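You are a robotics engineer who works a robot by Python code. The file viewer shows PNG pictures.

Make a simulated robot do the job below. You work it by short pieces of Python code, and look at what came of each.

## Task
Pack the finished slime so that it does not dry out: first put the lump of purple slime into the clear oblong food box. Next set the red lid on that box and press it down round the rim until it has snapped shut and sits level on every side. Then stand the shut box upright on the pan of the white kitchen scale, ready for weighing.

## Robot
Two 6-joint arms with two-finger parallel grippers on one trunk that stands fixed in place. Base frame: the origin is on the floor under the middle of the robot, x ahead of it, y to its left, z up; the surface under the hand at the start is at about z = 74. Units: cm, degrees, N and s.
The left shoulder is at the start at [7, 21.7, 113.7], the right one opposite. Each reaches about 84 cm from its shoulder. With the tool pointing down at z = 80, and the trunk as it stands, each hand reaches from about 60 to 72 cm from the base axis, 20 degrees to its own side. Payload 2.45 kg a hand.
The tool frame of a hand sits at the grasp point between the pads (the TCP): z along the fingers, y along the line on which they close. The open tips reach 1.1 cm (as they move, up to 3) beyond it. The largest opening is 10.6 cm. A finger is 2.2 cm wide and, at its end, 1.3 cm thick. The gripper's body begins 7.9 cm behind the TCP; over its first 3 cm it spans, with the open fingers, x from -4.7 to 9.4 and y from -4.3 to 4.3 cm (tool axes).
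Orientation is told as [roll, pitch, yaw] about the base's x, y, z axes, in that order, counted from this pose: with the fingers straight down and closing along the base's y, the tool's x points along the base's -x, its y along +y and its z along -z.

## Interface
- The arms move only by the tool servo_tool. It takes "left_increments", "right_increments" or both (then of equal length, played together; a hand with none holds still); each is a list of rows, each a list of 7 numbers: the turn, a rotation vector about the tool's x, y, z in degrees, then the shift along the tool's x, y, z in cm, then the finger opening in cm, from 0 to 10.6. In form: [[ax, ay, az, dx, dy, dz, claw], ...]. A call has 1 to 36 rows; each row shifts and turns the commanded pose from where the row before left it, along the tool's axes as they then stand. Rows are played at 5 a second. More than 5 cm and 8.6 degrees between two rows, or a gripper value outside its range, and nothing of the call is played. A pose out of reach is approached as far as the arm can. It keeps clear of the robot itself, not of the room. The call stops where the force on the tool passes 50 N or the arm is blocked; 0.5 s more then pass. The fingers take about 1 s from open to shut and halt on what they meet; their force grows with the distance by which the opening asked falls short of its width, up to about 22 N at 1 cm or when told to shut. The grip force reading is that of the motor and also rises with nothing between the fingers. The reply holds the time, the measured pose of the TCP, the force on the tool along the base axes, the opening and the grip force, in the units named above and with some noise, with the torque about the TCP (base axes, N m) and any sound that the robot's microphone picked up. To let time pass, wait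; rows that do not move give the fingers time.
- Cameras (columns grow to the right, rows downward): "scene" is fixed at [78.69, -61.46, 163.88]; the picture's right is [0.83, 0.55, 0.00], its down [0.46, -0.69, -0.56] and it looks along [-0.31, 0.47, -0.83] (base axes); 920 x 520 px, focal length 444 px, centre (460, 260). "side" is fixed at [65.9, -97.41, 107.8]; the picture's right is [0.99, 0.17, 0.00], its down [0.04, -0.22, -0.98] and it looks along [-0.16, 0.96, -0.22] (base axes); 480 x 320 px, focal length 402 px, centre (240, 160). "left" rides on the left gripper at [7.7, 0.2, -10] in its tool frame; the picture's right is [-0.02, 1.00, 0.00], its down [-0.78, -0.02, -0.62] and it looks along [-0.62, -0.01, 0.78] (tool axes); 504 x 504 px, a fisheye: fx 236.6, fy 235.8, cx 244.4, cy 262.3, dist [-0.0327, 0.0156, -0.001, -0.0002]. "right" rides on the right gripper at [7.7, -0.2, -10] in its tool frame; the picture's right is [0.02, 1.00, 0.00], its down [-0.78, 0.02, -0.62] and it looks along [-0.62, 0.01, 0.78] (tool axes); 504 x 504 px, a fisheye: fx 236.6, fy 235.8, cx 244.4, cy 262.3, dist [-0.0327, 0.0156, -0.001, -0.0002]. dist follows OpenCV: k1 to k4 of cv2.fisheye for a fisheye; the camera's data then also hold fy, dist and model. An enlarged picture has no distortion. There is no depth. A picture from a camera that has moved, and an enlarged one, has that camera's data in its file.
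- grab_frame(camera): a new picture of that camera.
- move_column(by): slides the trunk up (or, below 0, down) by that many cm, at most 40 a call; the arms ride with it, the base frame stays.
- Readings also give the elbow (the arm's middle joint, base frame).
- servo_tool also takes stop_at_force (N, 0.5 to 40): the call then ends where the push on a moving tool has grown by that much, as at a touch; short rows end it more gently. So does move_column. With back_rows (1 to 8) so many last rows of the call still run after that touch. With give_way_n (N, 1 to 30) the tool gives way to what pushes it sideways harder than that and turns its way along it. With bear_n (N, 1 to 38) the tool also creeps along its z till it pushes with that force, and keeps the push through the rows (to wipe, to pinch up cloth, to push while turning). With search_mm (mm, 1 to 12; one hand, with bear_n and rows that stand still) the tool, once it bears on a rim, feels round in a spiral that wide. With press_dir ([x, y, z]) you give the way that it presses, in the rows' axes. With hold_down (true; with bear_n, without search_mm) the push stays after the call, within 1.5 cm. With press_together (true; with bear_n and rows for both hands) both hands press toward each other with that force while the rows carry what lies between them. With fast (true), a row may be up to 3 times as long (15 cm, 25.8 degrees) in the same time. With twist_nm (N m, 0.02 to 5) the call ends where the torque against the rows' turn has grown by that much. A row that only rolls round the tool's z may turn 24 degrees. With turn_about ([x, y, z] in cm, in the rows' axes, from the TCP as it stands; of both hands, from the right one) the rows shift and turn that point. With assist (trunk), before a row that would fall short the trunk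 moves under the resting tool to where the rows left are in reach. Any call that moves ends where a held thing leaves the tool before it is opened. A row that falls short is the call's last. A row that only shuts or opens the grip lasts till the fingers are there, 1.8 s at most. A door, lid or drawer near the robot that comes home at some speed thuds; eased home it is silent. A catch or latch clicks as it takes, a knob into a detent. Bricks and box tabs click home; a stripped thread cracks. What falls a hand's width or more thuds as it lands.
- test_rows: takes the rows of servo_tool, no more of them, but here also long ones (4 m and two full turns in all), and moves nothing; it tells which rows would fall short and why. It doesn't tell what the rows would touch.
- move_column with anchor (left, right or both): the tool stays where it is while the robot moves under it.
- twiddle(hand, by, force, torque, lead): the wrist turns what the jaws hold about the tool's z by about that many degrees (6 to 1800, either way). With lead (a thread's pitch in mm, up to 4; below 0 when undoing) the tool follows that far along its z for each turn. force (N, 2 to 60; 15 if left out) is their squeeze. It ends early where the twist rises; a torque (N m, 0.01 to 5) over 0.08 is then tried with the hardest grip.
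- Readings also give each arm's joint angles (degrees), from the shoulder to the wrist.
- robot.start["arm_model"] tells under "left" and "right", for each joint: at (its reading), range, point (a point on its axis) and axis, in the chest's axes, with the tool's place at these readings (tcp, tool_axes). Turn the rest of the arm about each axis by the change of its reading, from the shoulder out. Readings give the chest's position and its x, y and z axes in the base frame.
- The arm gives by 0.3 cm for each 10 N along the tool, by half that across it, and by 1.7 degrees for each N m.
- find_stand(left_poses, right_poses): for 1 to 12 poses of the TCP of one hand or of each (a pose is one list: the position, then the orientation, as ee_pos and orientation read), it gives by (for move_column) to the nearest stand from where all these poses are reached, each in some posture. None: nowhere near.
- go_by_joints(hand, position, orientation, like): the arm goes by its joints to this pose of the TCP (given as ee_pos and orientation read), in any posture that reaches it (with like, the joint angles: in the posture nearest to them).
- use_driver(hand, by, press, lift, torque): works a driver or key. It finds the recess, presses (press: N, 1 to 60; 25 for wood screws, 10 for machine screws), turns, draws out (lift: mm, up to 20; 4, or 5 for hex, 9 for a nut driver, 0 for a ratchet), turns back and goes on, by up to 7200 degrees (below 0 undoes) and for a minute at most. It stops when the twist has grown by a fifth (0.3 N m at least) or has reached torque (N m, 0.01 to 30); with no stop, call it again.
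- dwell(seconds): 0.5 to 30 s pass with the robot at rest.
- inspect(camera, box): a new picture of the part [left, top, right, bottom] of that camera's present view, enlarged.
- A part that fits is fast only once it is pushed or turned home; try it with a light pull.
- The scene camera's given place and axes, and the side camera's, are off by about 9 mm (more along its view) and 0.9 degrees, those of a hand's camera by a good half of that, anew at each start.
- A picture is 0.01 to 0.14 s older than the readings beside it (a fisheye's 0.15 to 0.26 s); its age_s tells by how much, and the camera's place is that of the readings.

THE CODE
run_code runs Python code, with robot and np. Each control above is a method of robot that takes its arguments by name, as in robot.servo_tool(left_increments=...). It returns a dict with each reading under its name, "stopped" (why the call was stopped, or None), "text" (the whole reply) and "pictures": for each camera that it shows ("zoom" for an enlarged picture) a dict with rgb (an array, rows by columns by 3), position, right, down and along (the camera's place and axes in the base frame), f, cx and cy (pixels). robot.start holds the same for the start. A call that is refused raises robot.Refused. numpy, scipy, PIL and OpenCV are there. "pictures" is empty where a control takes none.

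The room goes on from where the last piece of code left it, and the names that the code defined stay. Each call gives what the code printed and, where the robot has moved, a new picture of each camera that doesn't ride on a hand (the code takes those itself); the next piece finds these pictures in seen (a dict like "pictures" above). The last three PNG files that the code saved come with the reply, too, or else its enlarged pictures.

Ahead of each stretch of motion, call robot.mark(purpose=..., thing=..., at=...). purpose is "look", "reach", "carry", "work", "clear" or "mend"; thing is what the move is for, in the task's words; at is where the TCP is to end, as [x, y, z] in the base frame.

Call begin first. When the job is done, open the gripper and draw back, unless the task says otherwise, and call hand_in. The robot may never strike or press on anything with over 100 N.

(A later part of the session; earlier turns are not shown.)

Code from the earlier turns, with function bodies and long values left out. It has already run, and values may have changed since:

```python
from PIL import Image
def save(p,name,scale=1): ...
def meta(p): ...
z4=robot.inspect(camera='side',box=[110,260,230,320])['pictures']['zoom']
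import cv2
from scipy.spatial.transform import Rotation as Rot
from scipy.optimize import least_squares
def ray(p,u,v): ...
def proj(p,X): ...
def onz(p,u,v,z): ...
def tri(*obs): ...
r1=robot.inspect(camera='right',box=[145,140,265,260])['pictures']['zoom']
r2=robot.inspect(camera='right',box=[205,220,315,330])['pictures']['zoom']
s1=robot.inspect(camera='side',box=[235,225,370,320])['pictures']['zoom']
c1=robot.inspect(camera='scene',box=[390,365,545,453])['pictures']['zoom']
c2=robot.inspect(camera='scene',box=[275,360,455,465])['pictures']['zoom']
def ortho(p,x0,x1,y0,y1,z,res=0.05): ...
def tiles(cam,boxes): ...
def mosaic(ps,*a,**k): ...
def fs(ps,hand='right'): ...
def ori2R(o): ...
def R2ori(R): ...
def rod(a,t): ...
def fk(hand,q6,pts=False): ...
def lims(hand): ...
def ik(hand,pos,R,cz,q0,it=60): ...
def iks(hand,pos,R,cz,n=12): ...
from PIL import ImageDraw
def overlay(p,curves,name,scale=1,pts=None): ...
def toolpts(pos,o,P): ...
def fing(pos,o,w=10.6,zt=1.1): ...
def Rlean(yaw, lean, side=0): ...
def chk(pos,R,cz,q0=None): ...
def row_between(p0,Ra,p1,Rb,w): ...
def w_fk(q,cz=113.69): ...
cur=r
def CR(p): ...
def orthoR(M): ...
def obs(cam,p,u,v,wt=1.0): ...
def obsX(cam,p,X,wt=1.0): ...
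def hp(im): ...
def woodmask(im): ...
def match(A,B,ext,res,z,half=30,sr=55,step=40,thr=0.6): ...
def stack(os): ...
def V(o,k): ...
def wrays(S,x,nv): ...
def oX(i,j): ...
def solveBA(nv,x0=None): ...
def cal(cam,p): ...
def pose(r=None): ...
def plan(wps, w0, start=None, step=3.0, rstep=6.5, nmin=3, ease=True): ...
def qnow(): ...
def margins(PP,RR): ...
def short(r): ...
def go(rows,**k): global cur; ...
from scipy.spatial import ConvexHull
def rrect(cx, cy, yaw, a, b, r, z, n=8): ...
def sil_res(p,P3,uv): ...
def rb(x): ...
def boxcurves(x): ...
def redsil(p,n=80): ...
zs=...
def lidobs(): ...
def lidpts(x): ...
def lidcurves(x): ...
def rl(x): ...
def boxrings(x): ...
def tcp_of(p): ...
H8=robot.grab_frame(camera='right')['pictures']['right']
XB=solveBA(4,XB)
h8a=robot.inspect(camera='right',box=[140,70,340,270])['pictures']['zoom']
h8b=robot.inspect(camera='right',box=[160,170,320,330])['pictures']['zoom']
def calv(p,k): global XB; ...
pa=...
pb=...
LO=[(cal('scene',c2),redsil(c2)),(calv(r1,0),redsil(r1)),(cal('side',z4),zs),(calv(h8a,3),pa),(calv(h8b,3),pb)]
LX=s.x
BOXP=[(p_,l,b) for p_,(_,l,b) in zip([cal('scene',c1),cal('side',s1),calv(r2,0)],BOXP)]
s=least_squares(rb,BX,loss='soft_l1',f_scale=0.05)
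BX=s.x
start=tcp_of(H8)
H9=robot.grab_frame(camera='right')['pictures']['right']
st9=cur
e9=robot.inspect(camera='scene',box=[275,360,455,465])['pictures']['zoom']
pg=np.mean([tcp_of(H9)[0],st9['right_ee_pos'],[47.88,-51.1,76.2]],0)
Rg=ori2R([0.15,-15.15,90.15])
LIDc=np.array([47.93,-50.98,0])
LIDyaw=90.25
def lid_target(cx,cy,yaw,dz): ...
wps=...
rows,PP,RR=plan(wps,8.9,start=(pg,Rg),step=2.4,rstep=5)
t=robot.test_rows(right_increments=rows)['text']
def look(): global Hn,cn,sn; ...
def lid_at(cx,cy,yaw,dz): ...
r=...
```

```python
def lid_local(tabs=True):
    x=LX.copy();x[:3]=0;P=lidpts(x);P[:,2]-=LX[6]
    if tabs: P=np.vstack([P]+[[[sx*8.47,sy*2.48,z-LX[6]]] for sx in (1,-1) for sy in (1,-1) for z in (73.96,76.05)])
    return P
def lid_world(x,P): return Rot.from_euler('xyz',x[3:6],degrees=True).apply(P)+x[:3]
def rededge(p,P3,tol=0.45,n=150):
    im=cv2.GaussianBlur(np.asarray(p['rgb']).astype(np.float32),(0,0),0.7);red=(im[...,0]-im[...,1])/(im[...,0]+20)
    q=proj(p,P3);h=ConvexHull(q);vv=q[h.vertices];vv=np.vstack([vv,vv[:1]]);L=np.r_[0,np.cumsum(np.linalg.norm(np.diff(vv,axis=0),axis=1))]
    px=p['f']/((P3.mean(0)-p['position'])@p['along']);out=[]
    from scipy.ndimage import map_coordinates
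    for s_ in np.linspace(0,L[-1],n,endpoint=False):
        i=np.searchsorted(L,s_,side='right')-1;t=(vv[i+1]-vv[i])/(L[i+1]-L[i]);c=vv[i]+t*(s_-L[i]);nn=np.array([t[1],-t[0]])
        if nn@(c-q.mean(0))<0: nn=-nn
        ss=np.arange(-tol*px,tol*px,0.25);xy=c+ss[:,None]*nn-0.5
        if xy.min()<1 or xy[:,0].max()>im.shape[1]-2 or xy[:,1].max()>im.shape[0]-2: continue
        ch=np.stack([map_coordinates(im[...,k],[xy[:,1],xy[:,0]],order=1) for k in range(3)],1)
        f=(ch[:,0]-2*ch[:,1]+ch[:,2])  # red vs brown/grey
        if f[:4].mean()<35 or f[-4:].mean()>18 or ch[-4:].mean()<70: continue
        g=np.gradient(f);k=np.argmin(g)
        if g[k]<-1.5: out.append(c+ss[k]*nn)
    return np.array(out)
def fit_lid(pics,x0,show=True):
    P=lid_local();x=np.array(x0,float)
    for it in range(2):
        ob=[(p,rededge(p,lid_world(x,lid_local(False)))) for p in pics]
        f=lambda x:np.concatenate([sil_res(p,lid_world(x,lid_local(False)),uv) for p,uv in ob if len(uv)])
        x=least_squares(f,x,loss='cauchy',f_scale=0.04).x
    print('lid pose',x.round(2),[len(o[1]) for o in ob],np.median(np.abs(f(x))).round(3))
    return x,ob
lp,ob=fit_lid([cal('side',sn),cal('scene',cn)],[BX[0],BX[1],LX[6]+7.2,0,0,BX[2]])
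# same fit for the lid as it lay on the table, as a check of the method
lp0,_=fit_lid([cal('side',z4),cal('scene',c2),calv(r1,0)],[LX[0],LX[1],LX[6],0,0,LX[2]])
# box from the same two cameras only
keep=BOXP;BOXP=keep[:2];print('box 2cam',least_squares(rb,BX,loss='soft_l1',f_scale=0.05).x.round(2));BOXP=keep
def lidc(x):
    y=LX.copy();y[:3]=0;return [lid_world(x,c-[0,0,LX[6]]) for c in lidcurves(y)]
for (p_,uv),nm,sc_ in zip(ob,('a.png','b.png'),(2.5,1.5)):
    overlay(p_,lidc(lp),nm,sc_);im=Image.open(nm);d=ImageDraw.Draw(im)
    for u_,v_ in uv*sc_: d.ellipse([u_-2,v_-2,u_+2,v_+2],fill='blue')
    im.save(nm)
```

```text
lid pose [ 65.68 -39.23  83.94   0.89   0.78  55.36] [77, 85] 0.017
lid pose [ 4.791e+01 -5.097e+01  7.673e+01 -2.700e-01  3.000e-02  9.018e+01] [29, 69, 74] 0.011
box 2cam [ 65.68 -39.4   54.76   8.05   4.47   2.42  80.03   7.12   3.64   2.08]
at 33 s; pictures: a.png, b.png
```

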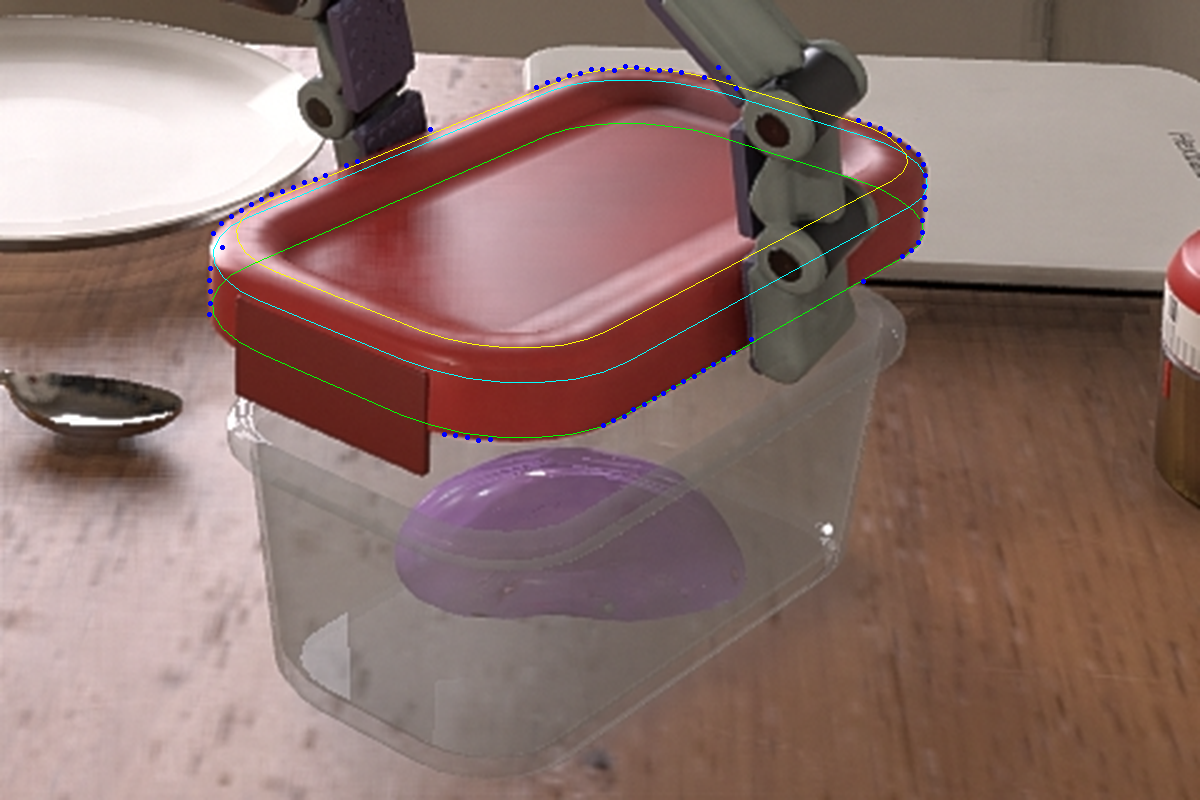

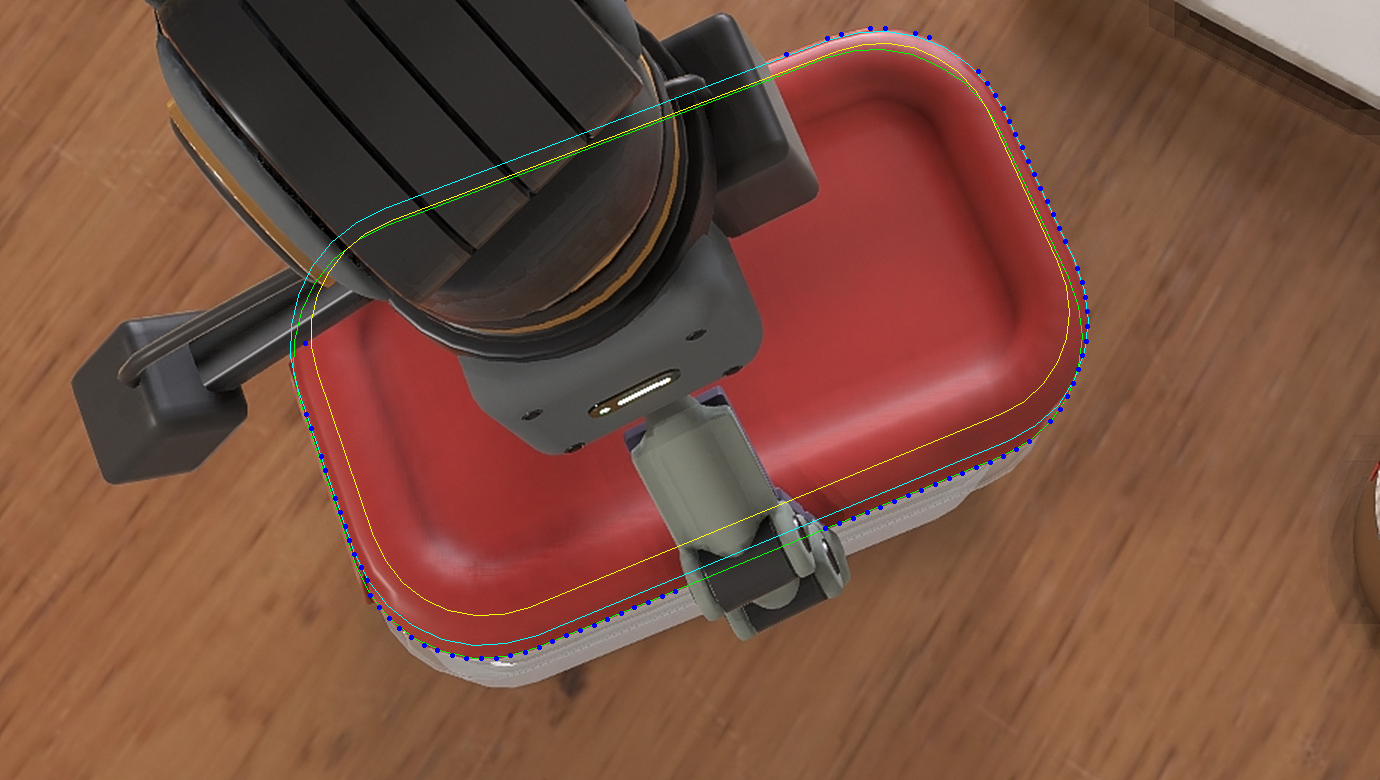

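```python
p,R=tcp_of(Hn)
ax=np.array([-np.sin(np.radians(55)),np.cos(np.radians(55)),0])
Rc_=Rot.from_euler('z',-0.5,degrees=True).as_matrix()@Rot.from_rotvec(np.radians(-0.5)*ax).as_matrix()@R
p1=p+[0.01,-0.18,-0.7]
rows=[row_between(p,R,p1,Rc_,8.9)]
dn=Rc_.T@np.array([0,0,-0.35])
rows+=[[0,0,0,*map(float,dn),8.9]]*9
r=go(rows,stop_at_force=4);look()
lp,ob=fit_lid([cal('side',sn),cal('scene',cn)],[65.68,-39.4,lp[2]+tcp_of(Hn)[0][2]-p[2],0,0,54.8])
cv=boxcurves(BX)[:2]
overlay(cal('side',sn),cv,'b.png',2.5);overlay(cal('scene',cn),cv,'c.png',1.5)
```

```text
{'stopped': "stopped in row 10 (right hand): the force on the tool changed by as much as was asked; the commanded pose now lies on the row's line, as far along as the tool got", 't': 36.0, 'right_ee_pos': [65.84, -39.48, 80.17], 'right_orientation': [-0.3, -15.4, 54.8], 'right_force': [0.2, -0.5, 0.4], 'right_moment': [0.07, -0.06, 0.03], 'right_width': 9.75, 'right_finger_force': 17.1, 'right_joint angles': [57.0, 23.1, 0.0, 36.4, 27.0, -90.4, -72.5], 'right_elbow': [31.4, -33.04, 101.33], "right joints allow a turn about the tool's z of": [240.0, -100.0], 'chest position': [0.33, -0.05, 113.57]}
>> right joints allow a turn about the tool's z of: [240.0, -100.0]
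>> stopped in row 10 (right hand): the force on the tool changed by as much as was asked; the commanded pose now lies on the row's line, as far along as the tool got
tcp [ 65.69 -39.37  80.28] [ -0.42 -15.4   54.94]
lid pose [ 65.8  -39.37  80.72   0.82   0.46  55.04] [40, 85] 0.013
at 36 s; pictures: scene, side, b.png, c.png
```

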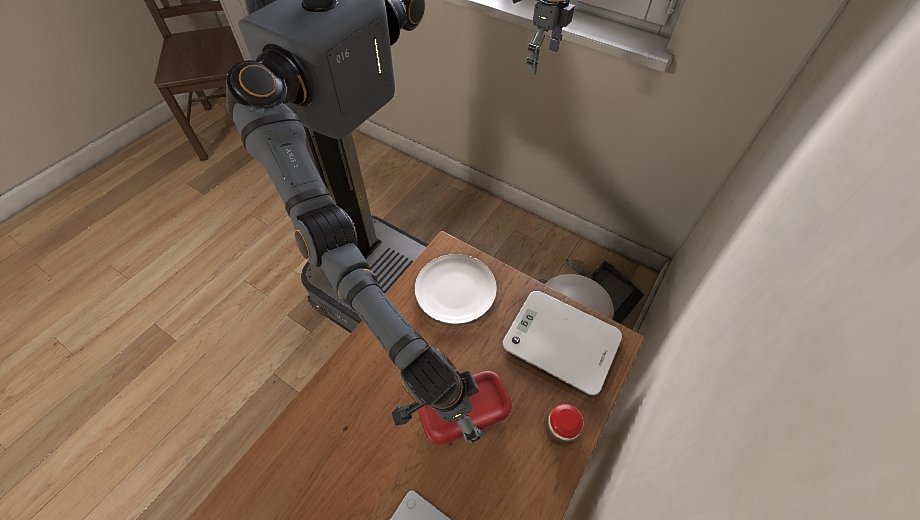

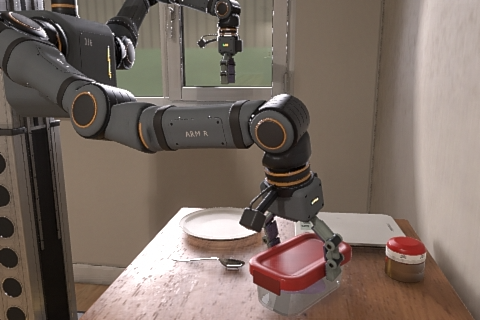

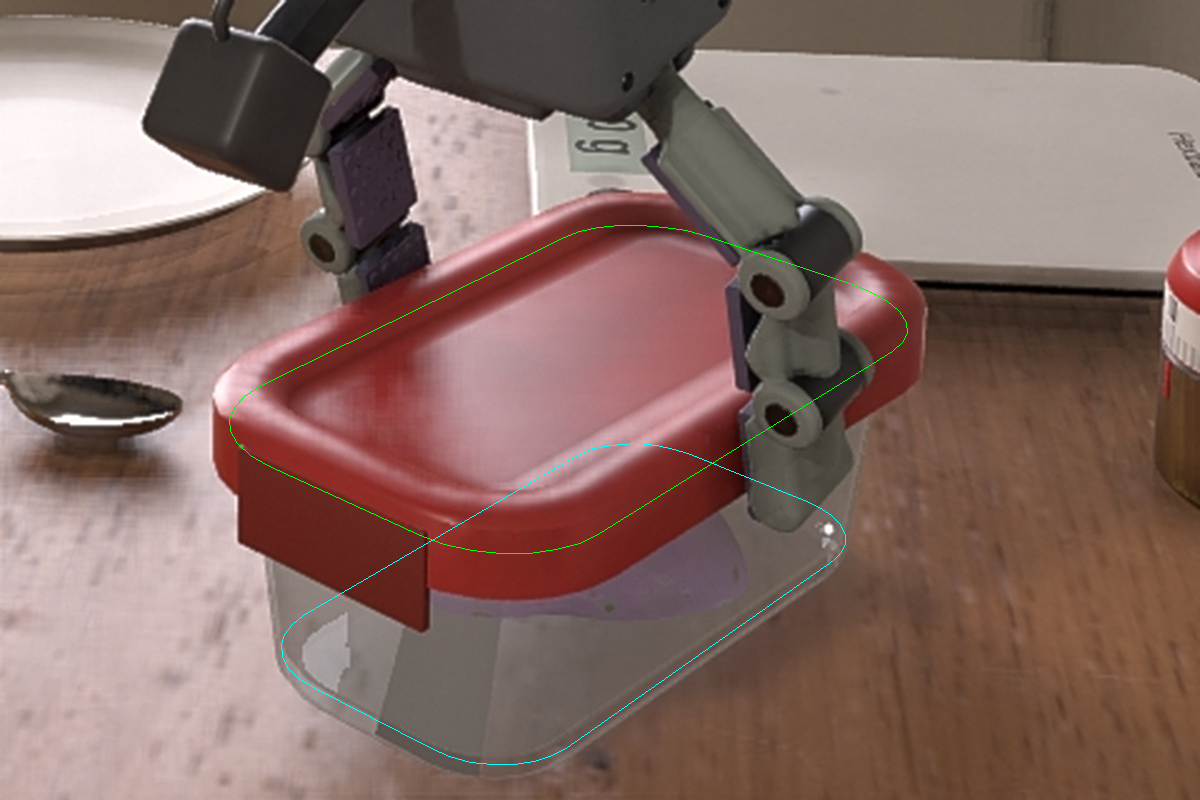

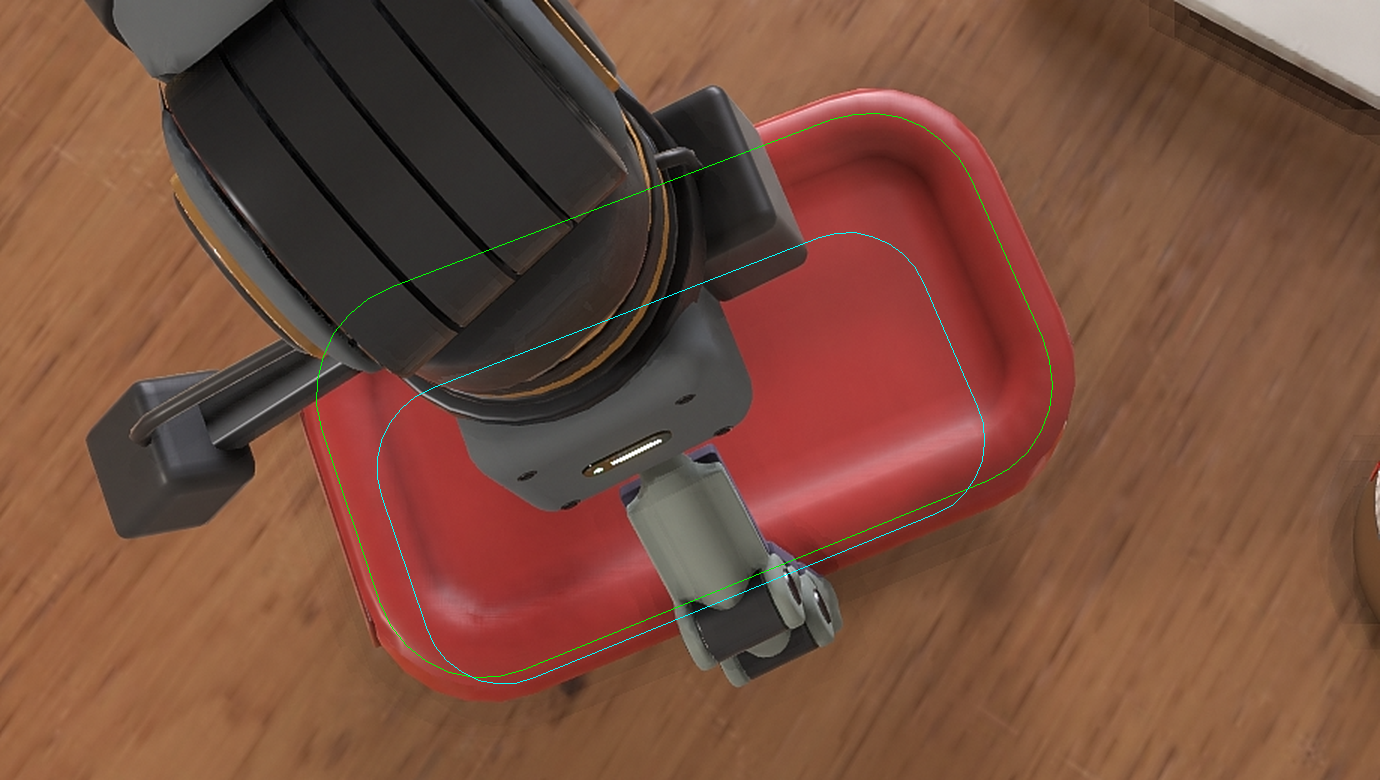

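```python
lp_set=lp.copy();sn_set=sn;cn_set=cn
def boxpt(a,b,z,c=None):
    c=c if c is not None else (65.72,-39.41,54.9)
    t=np.radians(c[2]);return np.array([c[0]+a*np.cos(t)-b*np.sin(t),c[1]+a*np.sin(t)+b*np.cos(t),z])
for nm,(a,b) in dict(N=(-7.65,0),R=(0,-4.05),F=(7.65,0),L=(0,4.05)).items():
    for yaw,l in [(55,15),(55,20),(40,20),(30,20),(30,25)]:
        print(nm,yaw,l,chk(boxpt(a,b,82.5),Rlean(yaw,l),113.6),'|',chk(boxpt(a,b,85),Rlean(yaw,l),113.6))
robot.mark(purpose='clear',thing='red lid',at=[65.7,-39.5,83.0])
p,R=pose();p=(p+tcp_of(Hn)[0])/2
rows0=[[0,0,0,0,0,0,10.6]]*2
rows,PP,RR=plan([(p+[0,0,2.6],R,10.6),(boxpt(-3.5,0,84.9),Rlean(53,16),4.0),(boxpt(-7.6,0,84.5),Rlean(52,17),0)],10.6,start=(p,R),step=1.7)
print(len(rows),margins(PP,RR),[round(r[6],1) for r in rows],PP.round(1))
t=robot.test_rows(right_increments=rows0+rows)['text'];print(t)
if 'every row' in t:
    r=go(rows0+rows+[[0,0,0,0,0,0,0]]);look()
    lp,ob=fit_lid([cal('side',sn),cal('scene',cn)],lp)
    p,R=tcp_of(Hn)
    overlay(cal('side',sn),boxcurves(BX)[:2]+fing(p,R2ori(R),0.1,2.75),'b.png',2.5);overlay(cal('scene',cn),boxcurves(BX)[:2],'c.png',1.5)
    overlay(cal('right',Hn),lidc(lp),'a.png',2)
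```

```text
N 55 15 [ 51.  32.  46.  34. -97. -75.] e0.0 m18 | [  52.   32.   48.   34. -100.  -73.] e0.0 m15
N 55 20 [ 50.  34.  46.  41. -96. -75.] e0.0 m19 | [ 51.  34.  49.  41. -99. -74.] e0.0 m16
N 40 20 [ 43.  35.  56.  43. -93. -57.] e0.0 m22 | [ 45.  36.  58.  43. -96. -55.] e0.0 m19
N 30 20 [ 40.  35.  61.  42. -91. -45.] e0.0 m24 | [ 41.  36.  63.  42. -94. -43.] e0.0 m21
N 30 25 [ 36.  38.  64.  49. -87. -44.] e0.0 m28 | [ 38.  39.  66.  49. -90. -43.] e0.0 m25
R 55 15 [ 79.  22.   2.  19. -78. -81.] e2.5 m0 | [ 81.  22.   3.  18. -81. -80.] e2.1 m1
R 55 20 [ 76.  23.   5.  25. -79. -83.] e2.2 m3 | [ 78.  24.   7.  24. -82. -82.] e1.7 m5
R 40 20 [ 73.  24.  11.  25. -76. -66.] e0.1 m9 | [ 70.  24.  20.  26. -83. -63.] e0.0 m18
R 30 20 [ 62.  24.  30.  26. -81. -51.] e0.0 m28 | [ 62.  24.  34.  26. -85. -50.] e0.0 m30
R 30 25 [ 56.  26.  38.  33. -81. -50.] e0.0 m34 | [ 57.  26.  41.  33. -84. -49.] e0.0 m31
F 55 15 [ 79.  15.   2.  17. -77. -73.] e0.6 m0 | [ 77.  15.  11.  18. -83. -71.] e0.1 m9
F 55 20 [ 74.  16.  11.  24. -79. -74.] e0.0 m9 | [ 70.  17.  23.  25. -87. -71.] e0.0 m21
F 40 20 [ 59.  16.  37.  24. -85. -53.] e0.0 m30 | [ 60.  17.  40.  24. -89. -52.] e0.0 m26
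F 30 20 [ 55.  16.  44.  22. -86. -41.] e0.0 m29 | [ 56.  16.  47.  22. -89. -40.] e0.0 m26
F 30 25 [ 51.  18.  51.  28. -84. -41.] e0.0 m31 | [ 52.  18.  53.  28. -87. -39.] e0.0 m28
L 55 15 [  46.   24.   60.   32. -101.  -64.] e0.0 m14 | [  47.   25.   61.   32. -104.  -63.] e0.0 m11
L 55 20 [ 44.  27.  61.  38. -98. -64.] e0.0 m17 | [  45.   27.   63.   39. -101.  -63.] e0.0 m14
L 40 20 [ 39.  27.  68.  37. -96. -47.] e0.0 m19 | [ 41.  27.  70.  38. -99. -46.] e0.0 m16
L 30 20 [ 37.  27.  72.  35. -95. -36.] e0.0 m20 | [ 39.  27.  74.  35. -98. -35.] e0.0 m17
L 30 25 [ 33.  29.  75.  41. -90. -35.] e0.0 m25 | [ 35.  30.  77.  41. -93. -34.] e0.0 m22
9 ([(25, 0.0), (24, 0.0), (22, 0.0), (21, 0.0), (18, 0.0), (17, 0.0), (16, 0.0), (16, 0.0), (16, 0.0), (16, 0.0)], array([ 50.,  33.,  50.,  38., -99., -70.])) [10.6, 10.6, 9.6, 7.3, 4.9, 3.1, 1.7, 0.6, 0.0] [[ 65.8 -39.4  80.2]
 [ 65.8 -39.4  80.9]
 [ 65.8 -39.4  82.1]
 [ 65.7 -39.5  83.3]
 [ 65.  -40.5  84.2]
 [ 64.  -41.8  84.8]
 [ 63.2 -43.   84.9]
 [ 62.4 -44.1  84.8]
 [ 61.7 -45.1  84.6]
 [ 61.3 -45.6  84.5]]
every row is in reach
{'stopped': None, 't': 39.1, 'right_ee_pos': [61.23, -45.64, 84.44], 'right_orientation': [0.0, -16.8, 51.8], 'right_force': [0.4, 0.9, -0.8], 'right_moment': [0.03, 0.03, 0.0], 'right_width': 0.0, 'right_finger_force': 18.6, 'right_joint angles': [49.5, 33.7, 0.0, 51.3, 38.3, -99.2, -69.4], 'right_elbow': [27.46, -38.45, 99.95], "right joints allow a turn about the tool's z of": [240.0, -100.0], 'chest position': [0.33, -0.09, 113.58]}
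>> right joints allow a turn about the tool's z of: [240.0, -100.0]
>> heard: snap
tcp [ 61.32 -45.7   84.37] [ 2.000e-02 -1.685e+01  5.188e+01]
lid pose [ 65.76 -39.4   80.71   0.84   0.33  54.98] [59, 88] 0.011
at 39 s; pictures: scene, side, b.png, c.png, a.png
```

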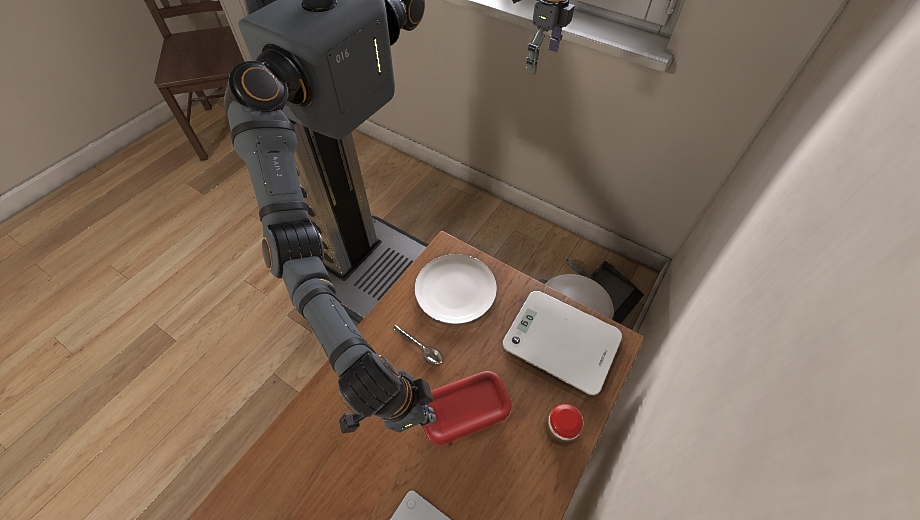

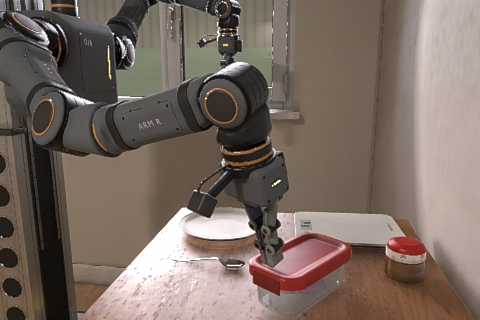

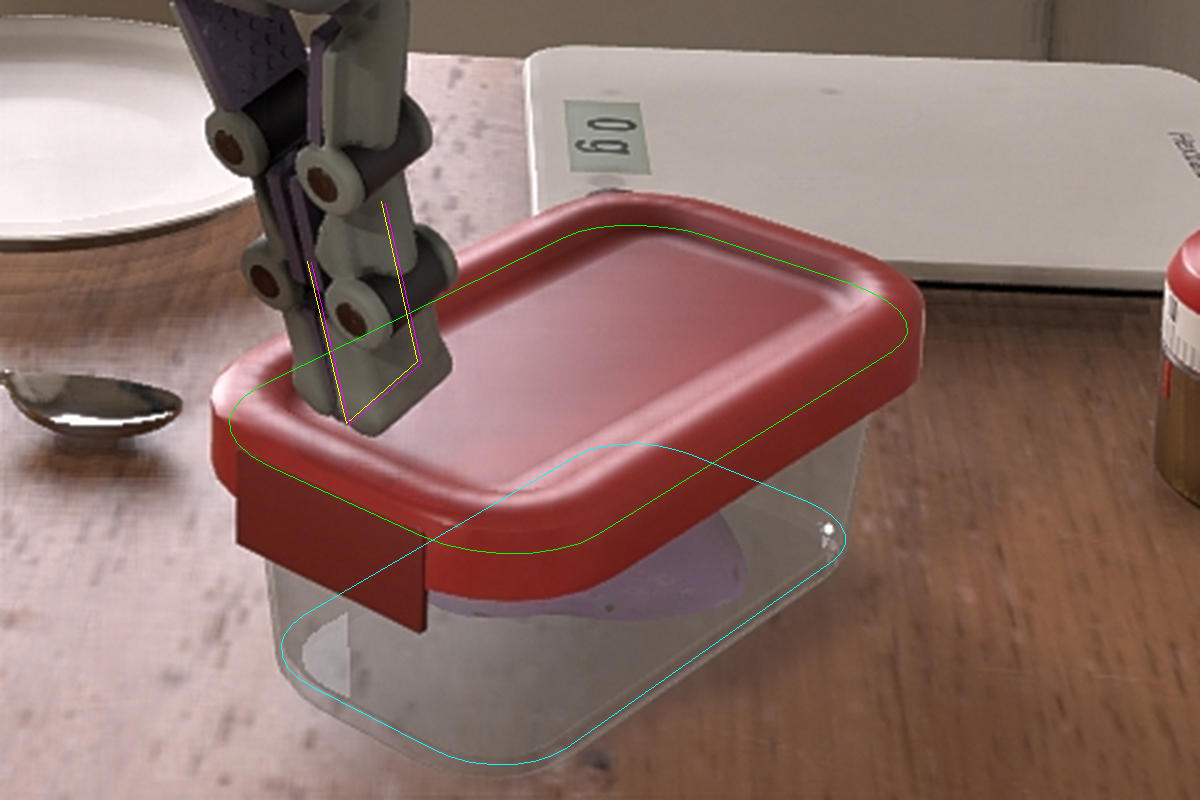

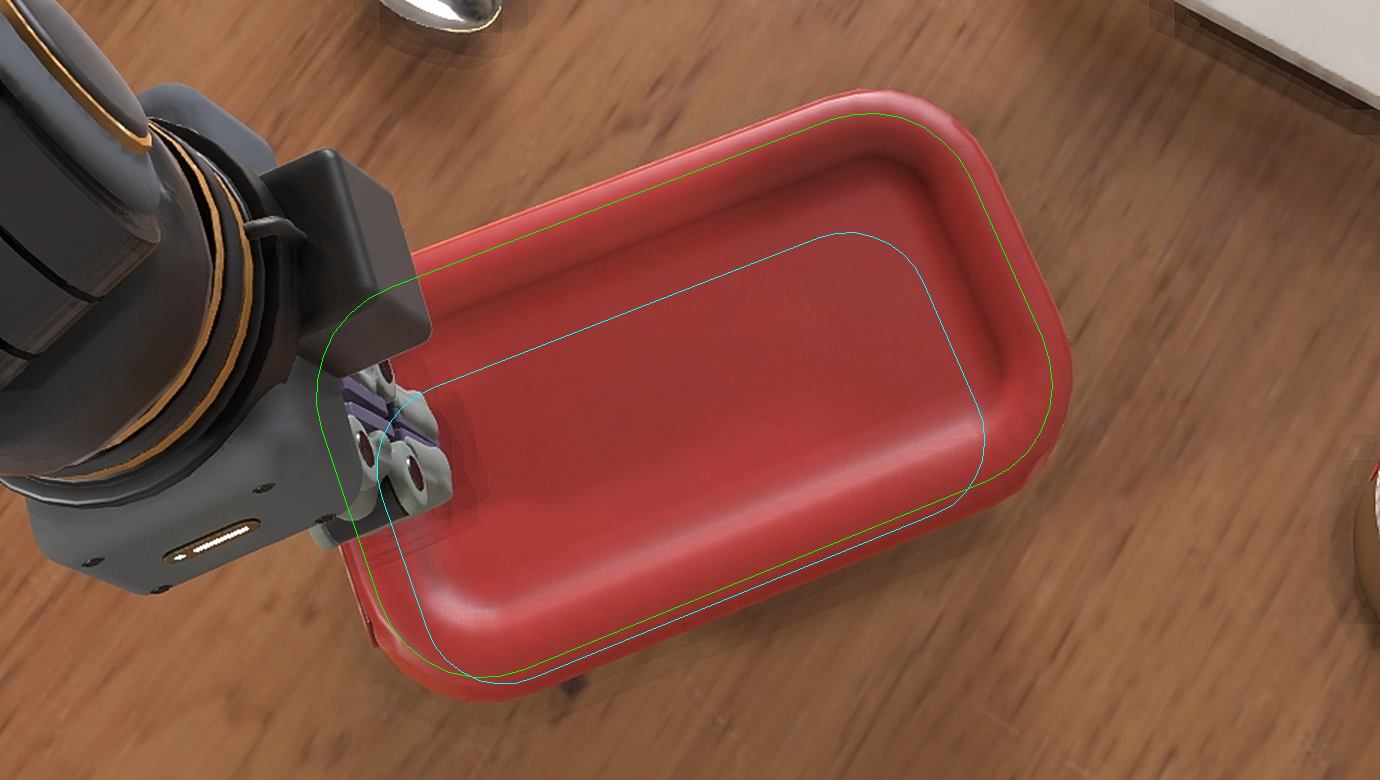

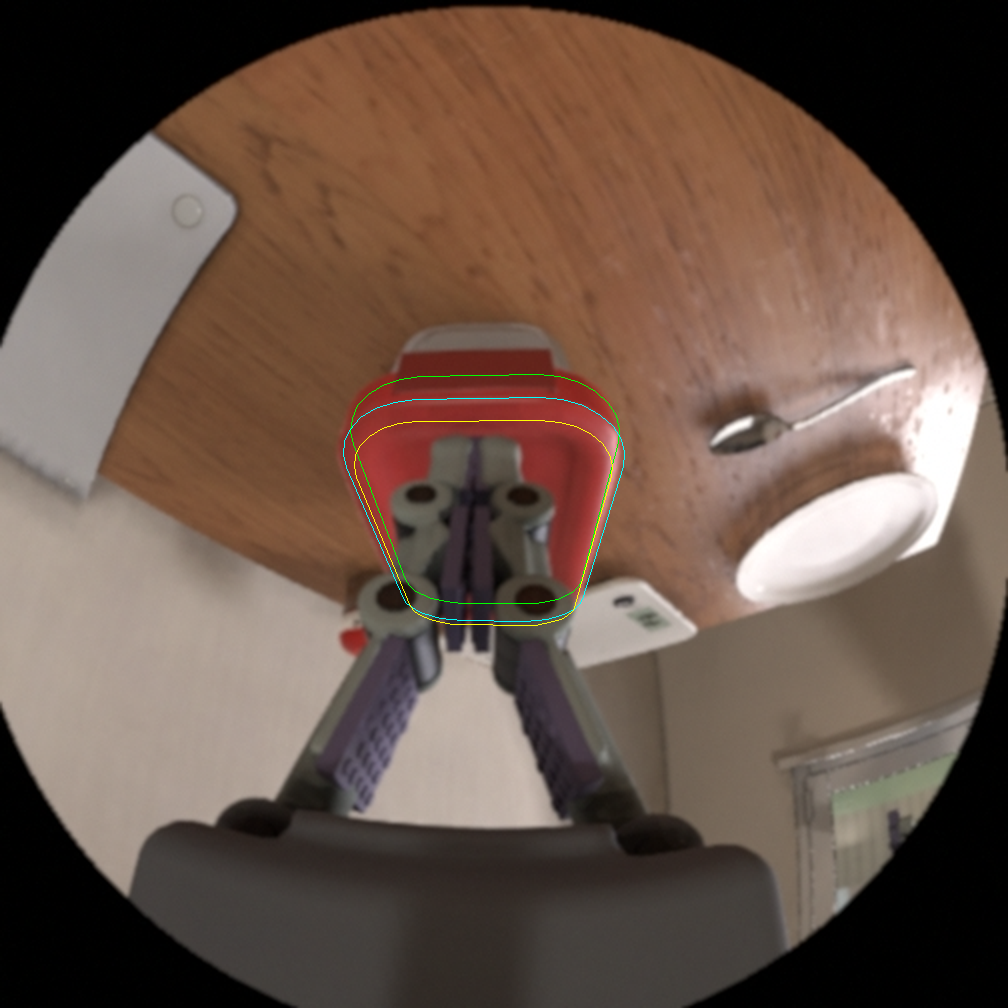

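```python
def down_rows(R,steps,w=0): return [[0,0,0,*map(float,R.T@np.array([0,0,-s_])),w] for s_ in steps]
robot.mark(purpose='work',thing='red lid',at=[61.3,-45.65,83.3])
p,R=pose()
r=go(down_rows(R,[0.4,0.35]+[0.25]*7),stop_at_force=28);look()
lp,ob=fit_lid([cal('side',sn),cal('scene',cn)],lp)
overlay(cal('side',sn),boxcurves(BX)[:2],'b.png',2.5);overlay(cal('scene',cn),boxcurves(BX)[:2],'c.png',1.5)
```

```text
{'stopped': "stopped in row 9 (right hand): the force on the tool changed by as much as was asked; the commanded pose now lies on the row's line, as far along as the tool got", 't': 41.6, 'right_ee_pos': [61.37, -46.0, 83.75], 'right_orientation': [-0.3, -16.9, 52.0], 'right_force': [-0.8, 2.2, 5.9], 'right_moment': [0.08, 0.09, 0.01], 'right_width': 0.0, 'right_finger_force': 16.1, 'right_joint angles': [49.9, 33.5, 0.0, 49.2, 37.8, -97.7, -70.8], 'right_elbow': [28.08, -38.41, 99.78], "right joints allow a turn about the tool's z of": [240.0, -100.0], 'chest position': [0.15, 0.09, 113.5]}
>> right joints allow a turn about the tool's z of: [240.0, -100.0]
>> stopped in row 9 (right hand): the force on the tool changed by as much as was asked; the commanded pose now lies on the row's line, as far along as the tool got
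tcp [ 61.31 -45.88  83.77] [ -0.25 -16.92  52.06]
lid pose [ 65.83 -39.53  80.73   0.77  -0.79  55.18] [70, 93] 0.014
at 42 s; pictures: scene, side, b.png, c.png
```

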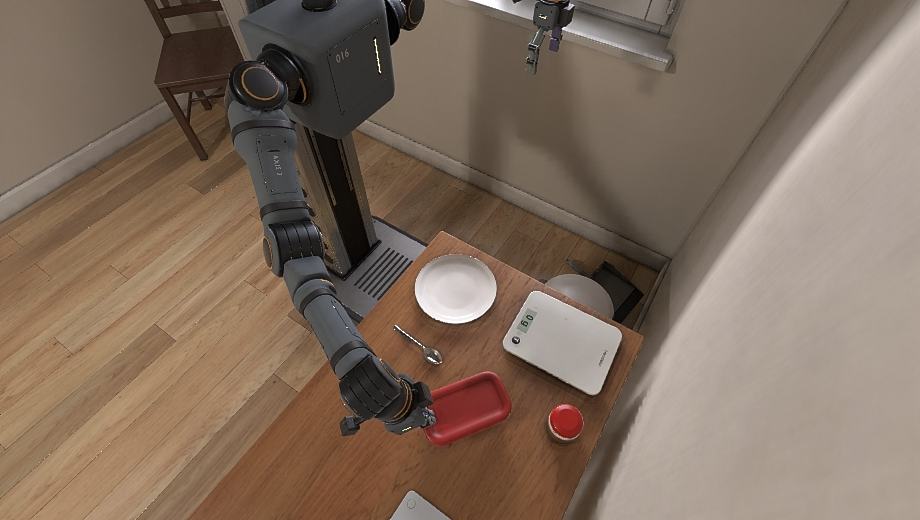

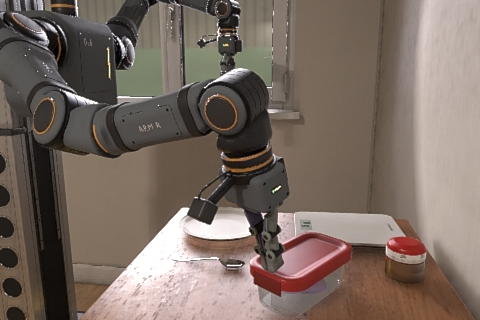

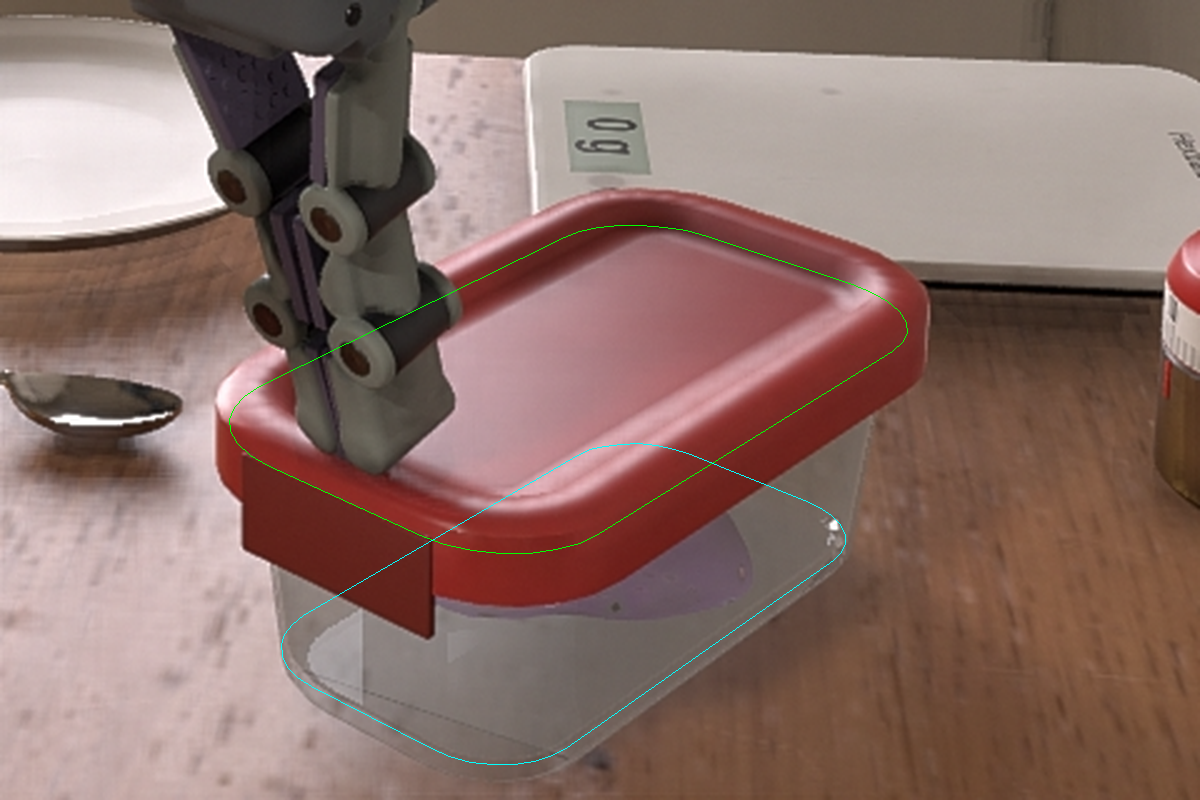

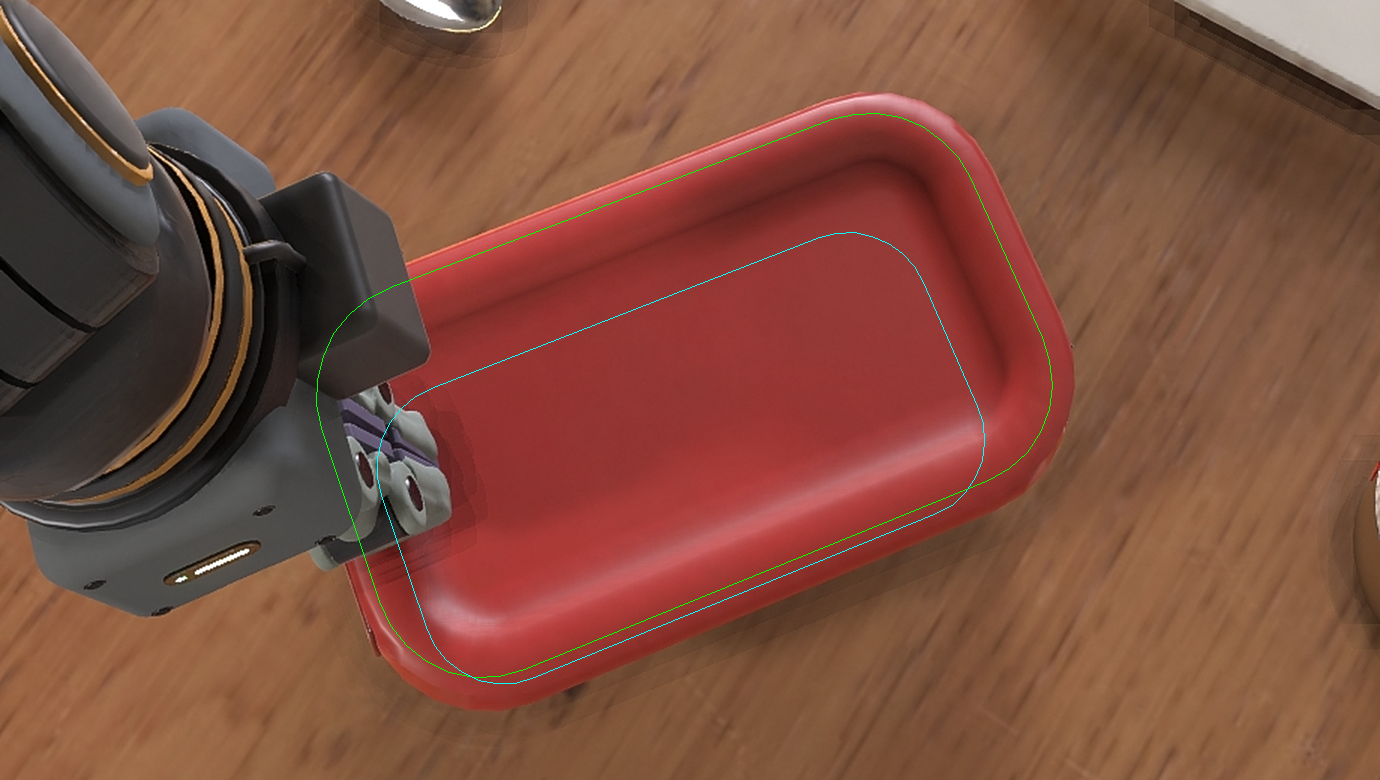

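```python
q1=robot.inspect(camera='side',box=[240,250,320,320])['pictures']['zoom']
q2=robot.inspect(camera='side',box=[295,230,375,305])['pictures']['zoom']
Lf=robot.grab_frame(camera='left')['pictures']['left'];print(proj(Lf,boxpt(0,0,78)))
q3=robot.inspect(camera='left',box=[5,250,55,300])['pictures']['zoom']
save(q1,'a.png',3);save(q2,'b.png',3);save(q3,'c.png',2)
```

```text
[[ 21.39912846 275.15222066]]
at 42 s; pictures: a.png, b.png, c.png
```

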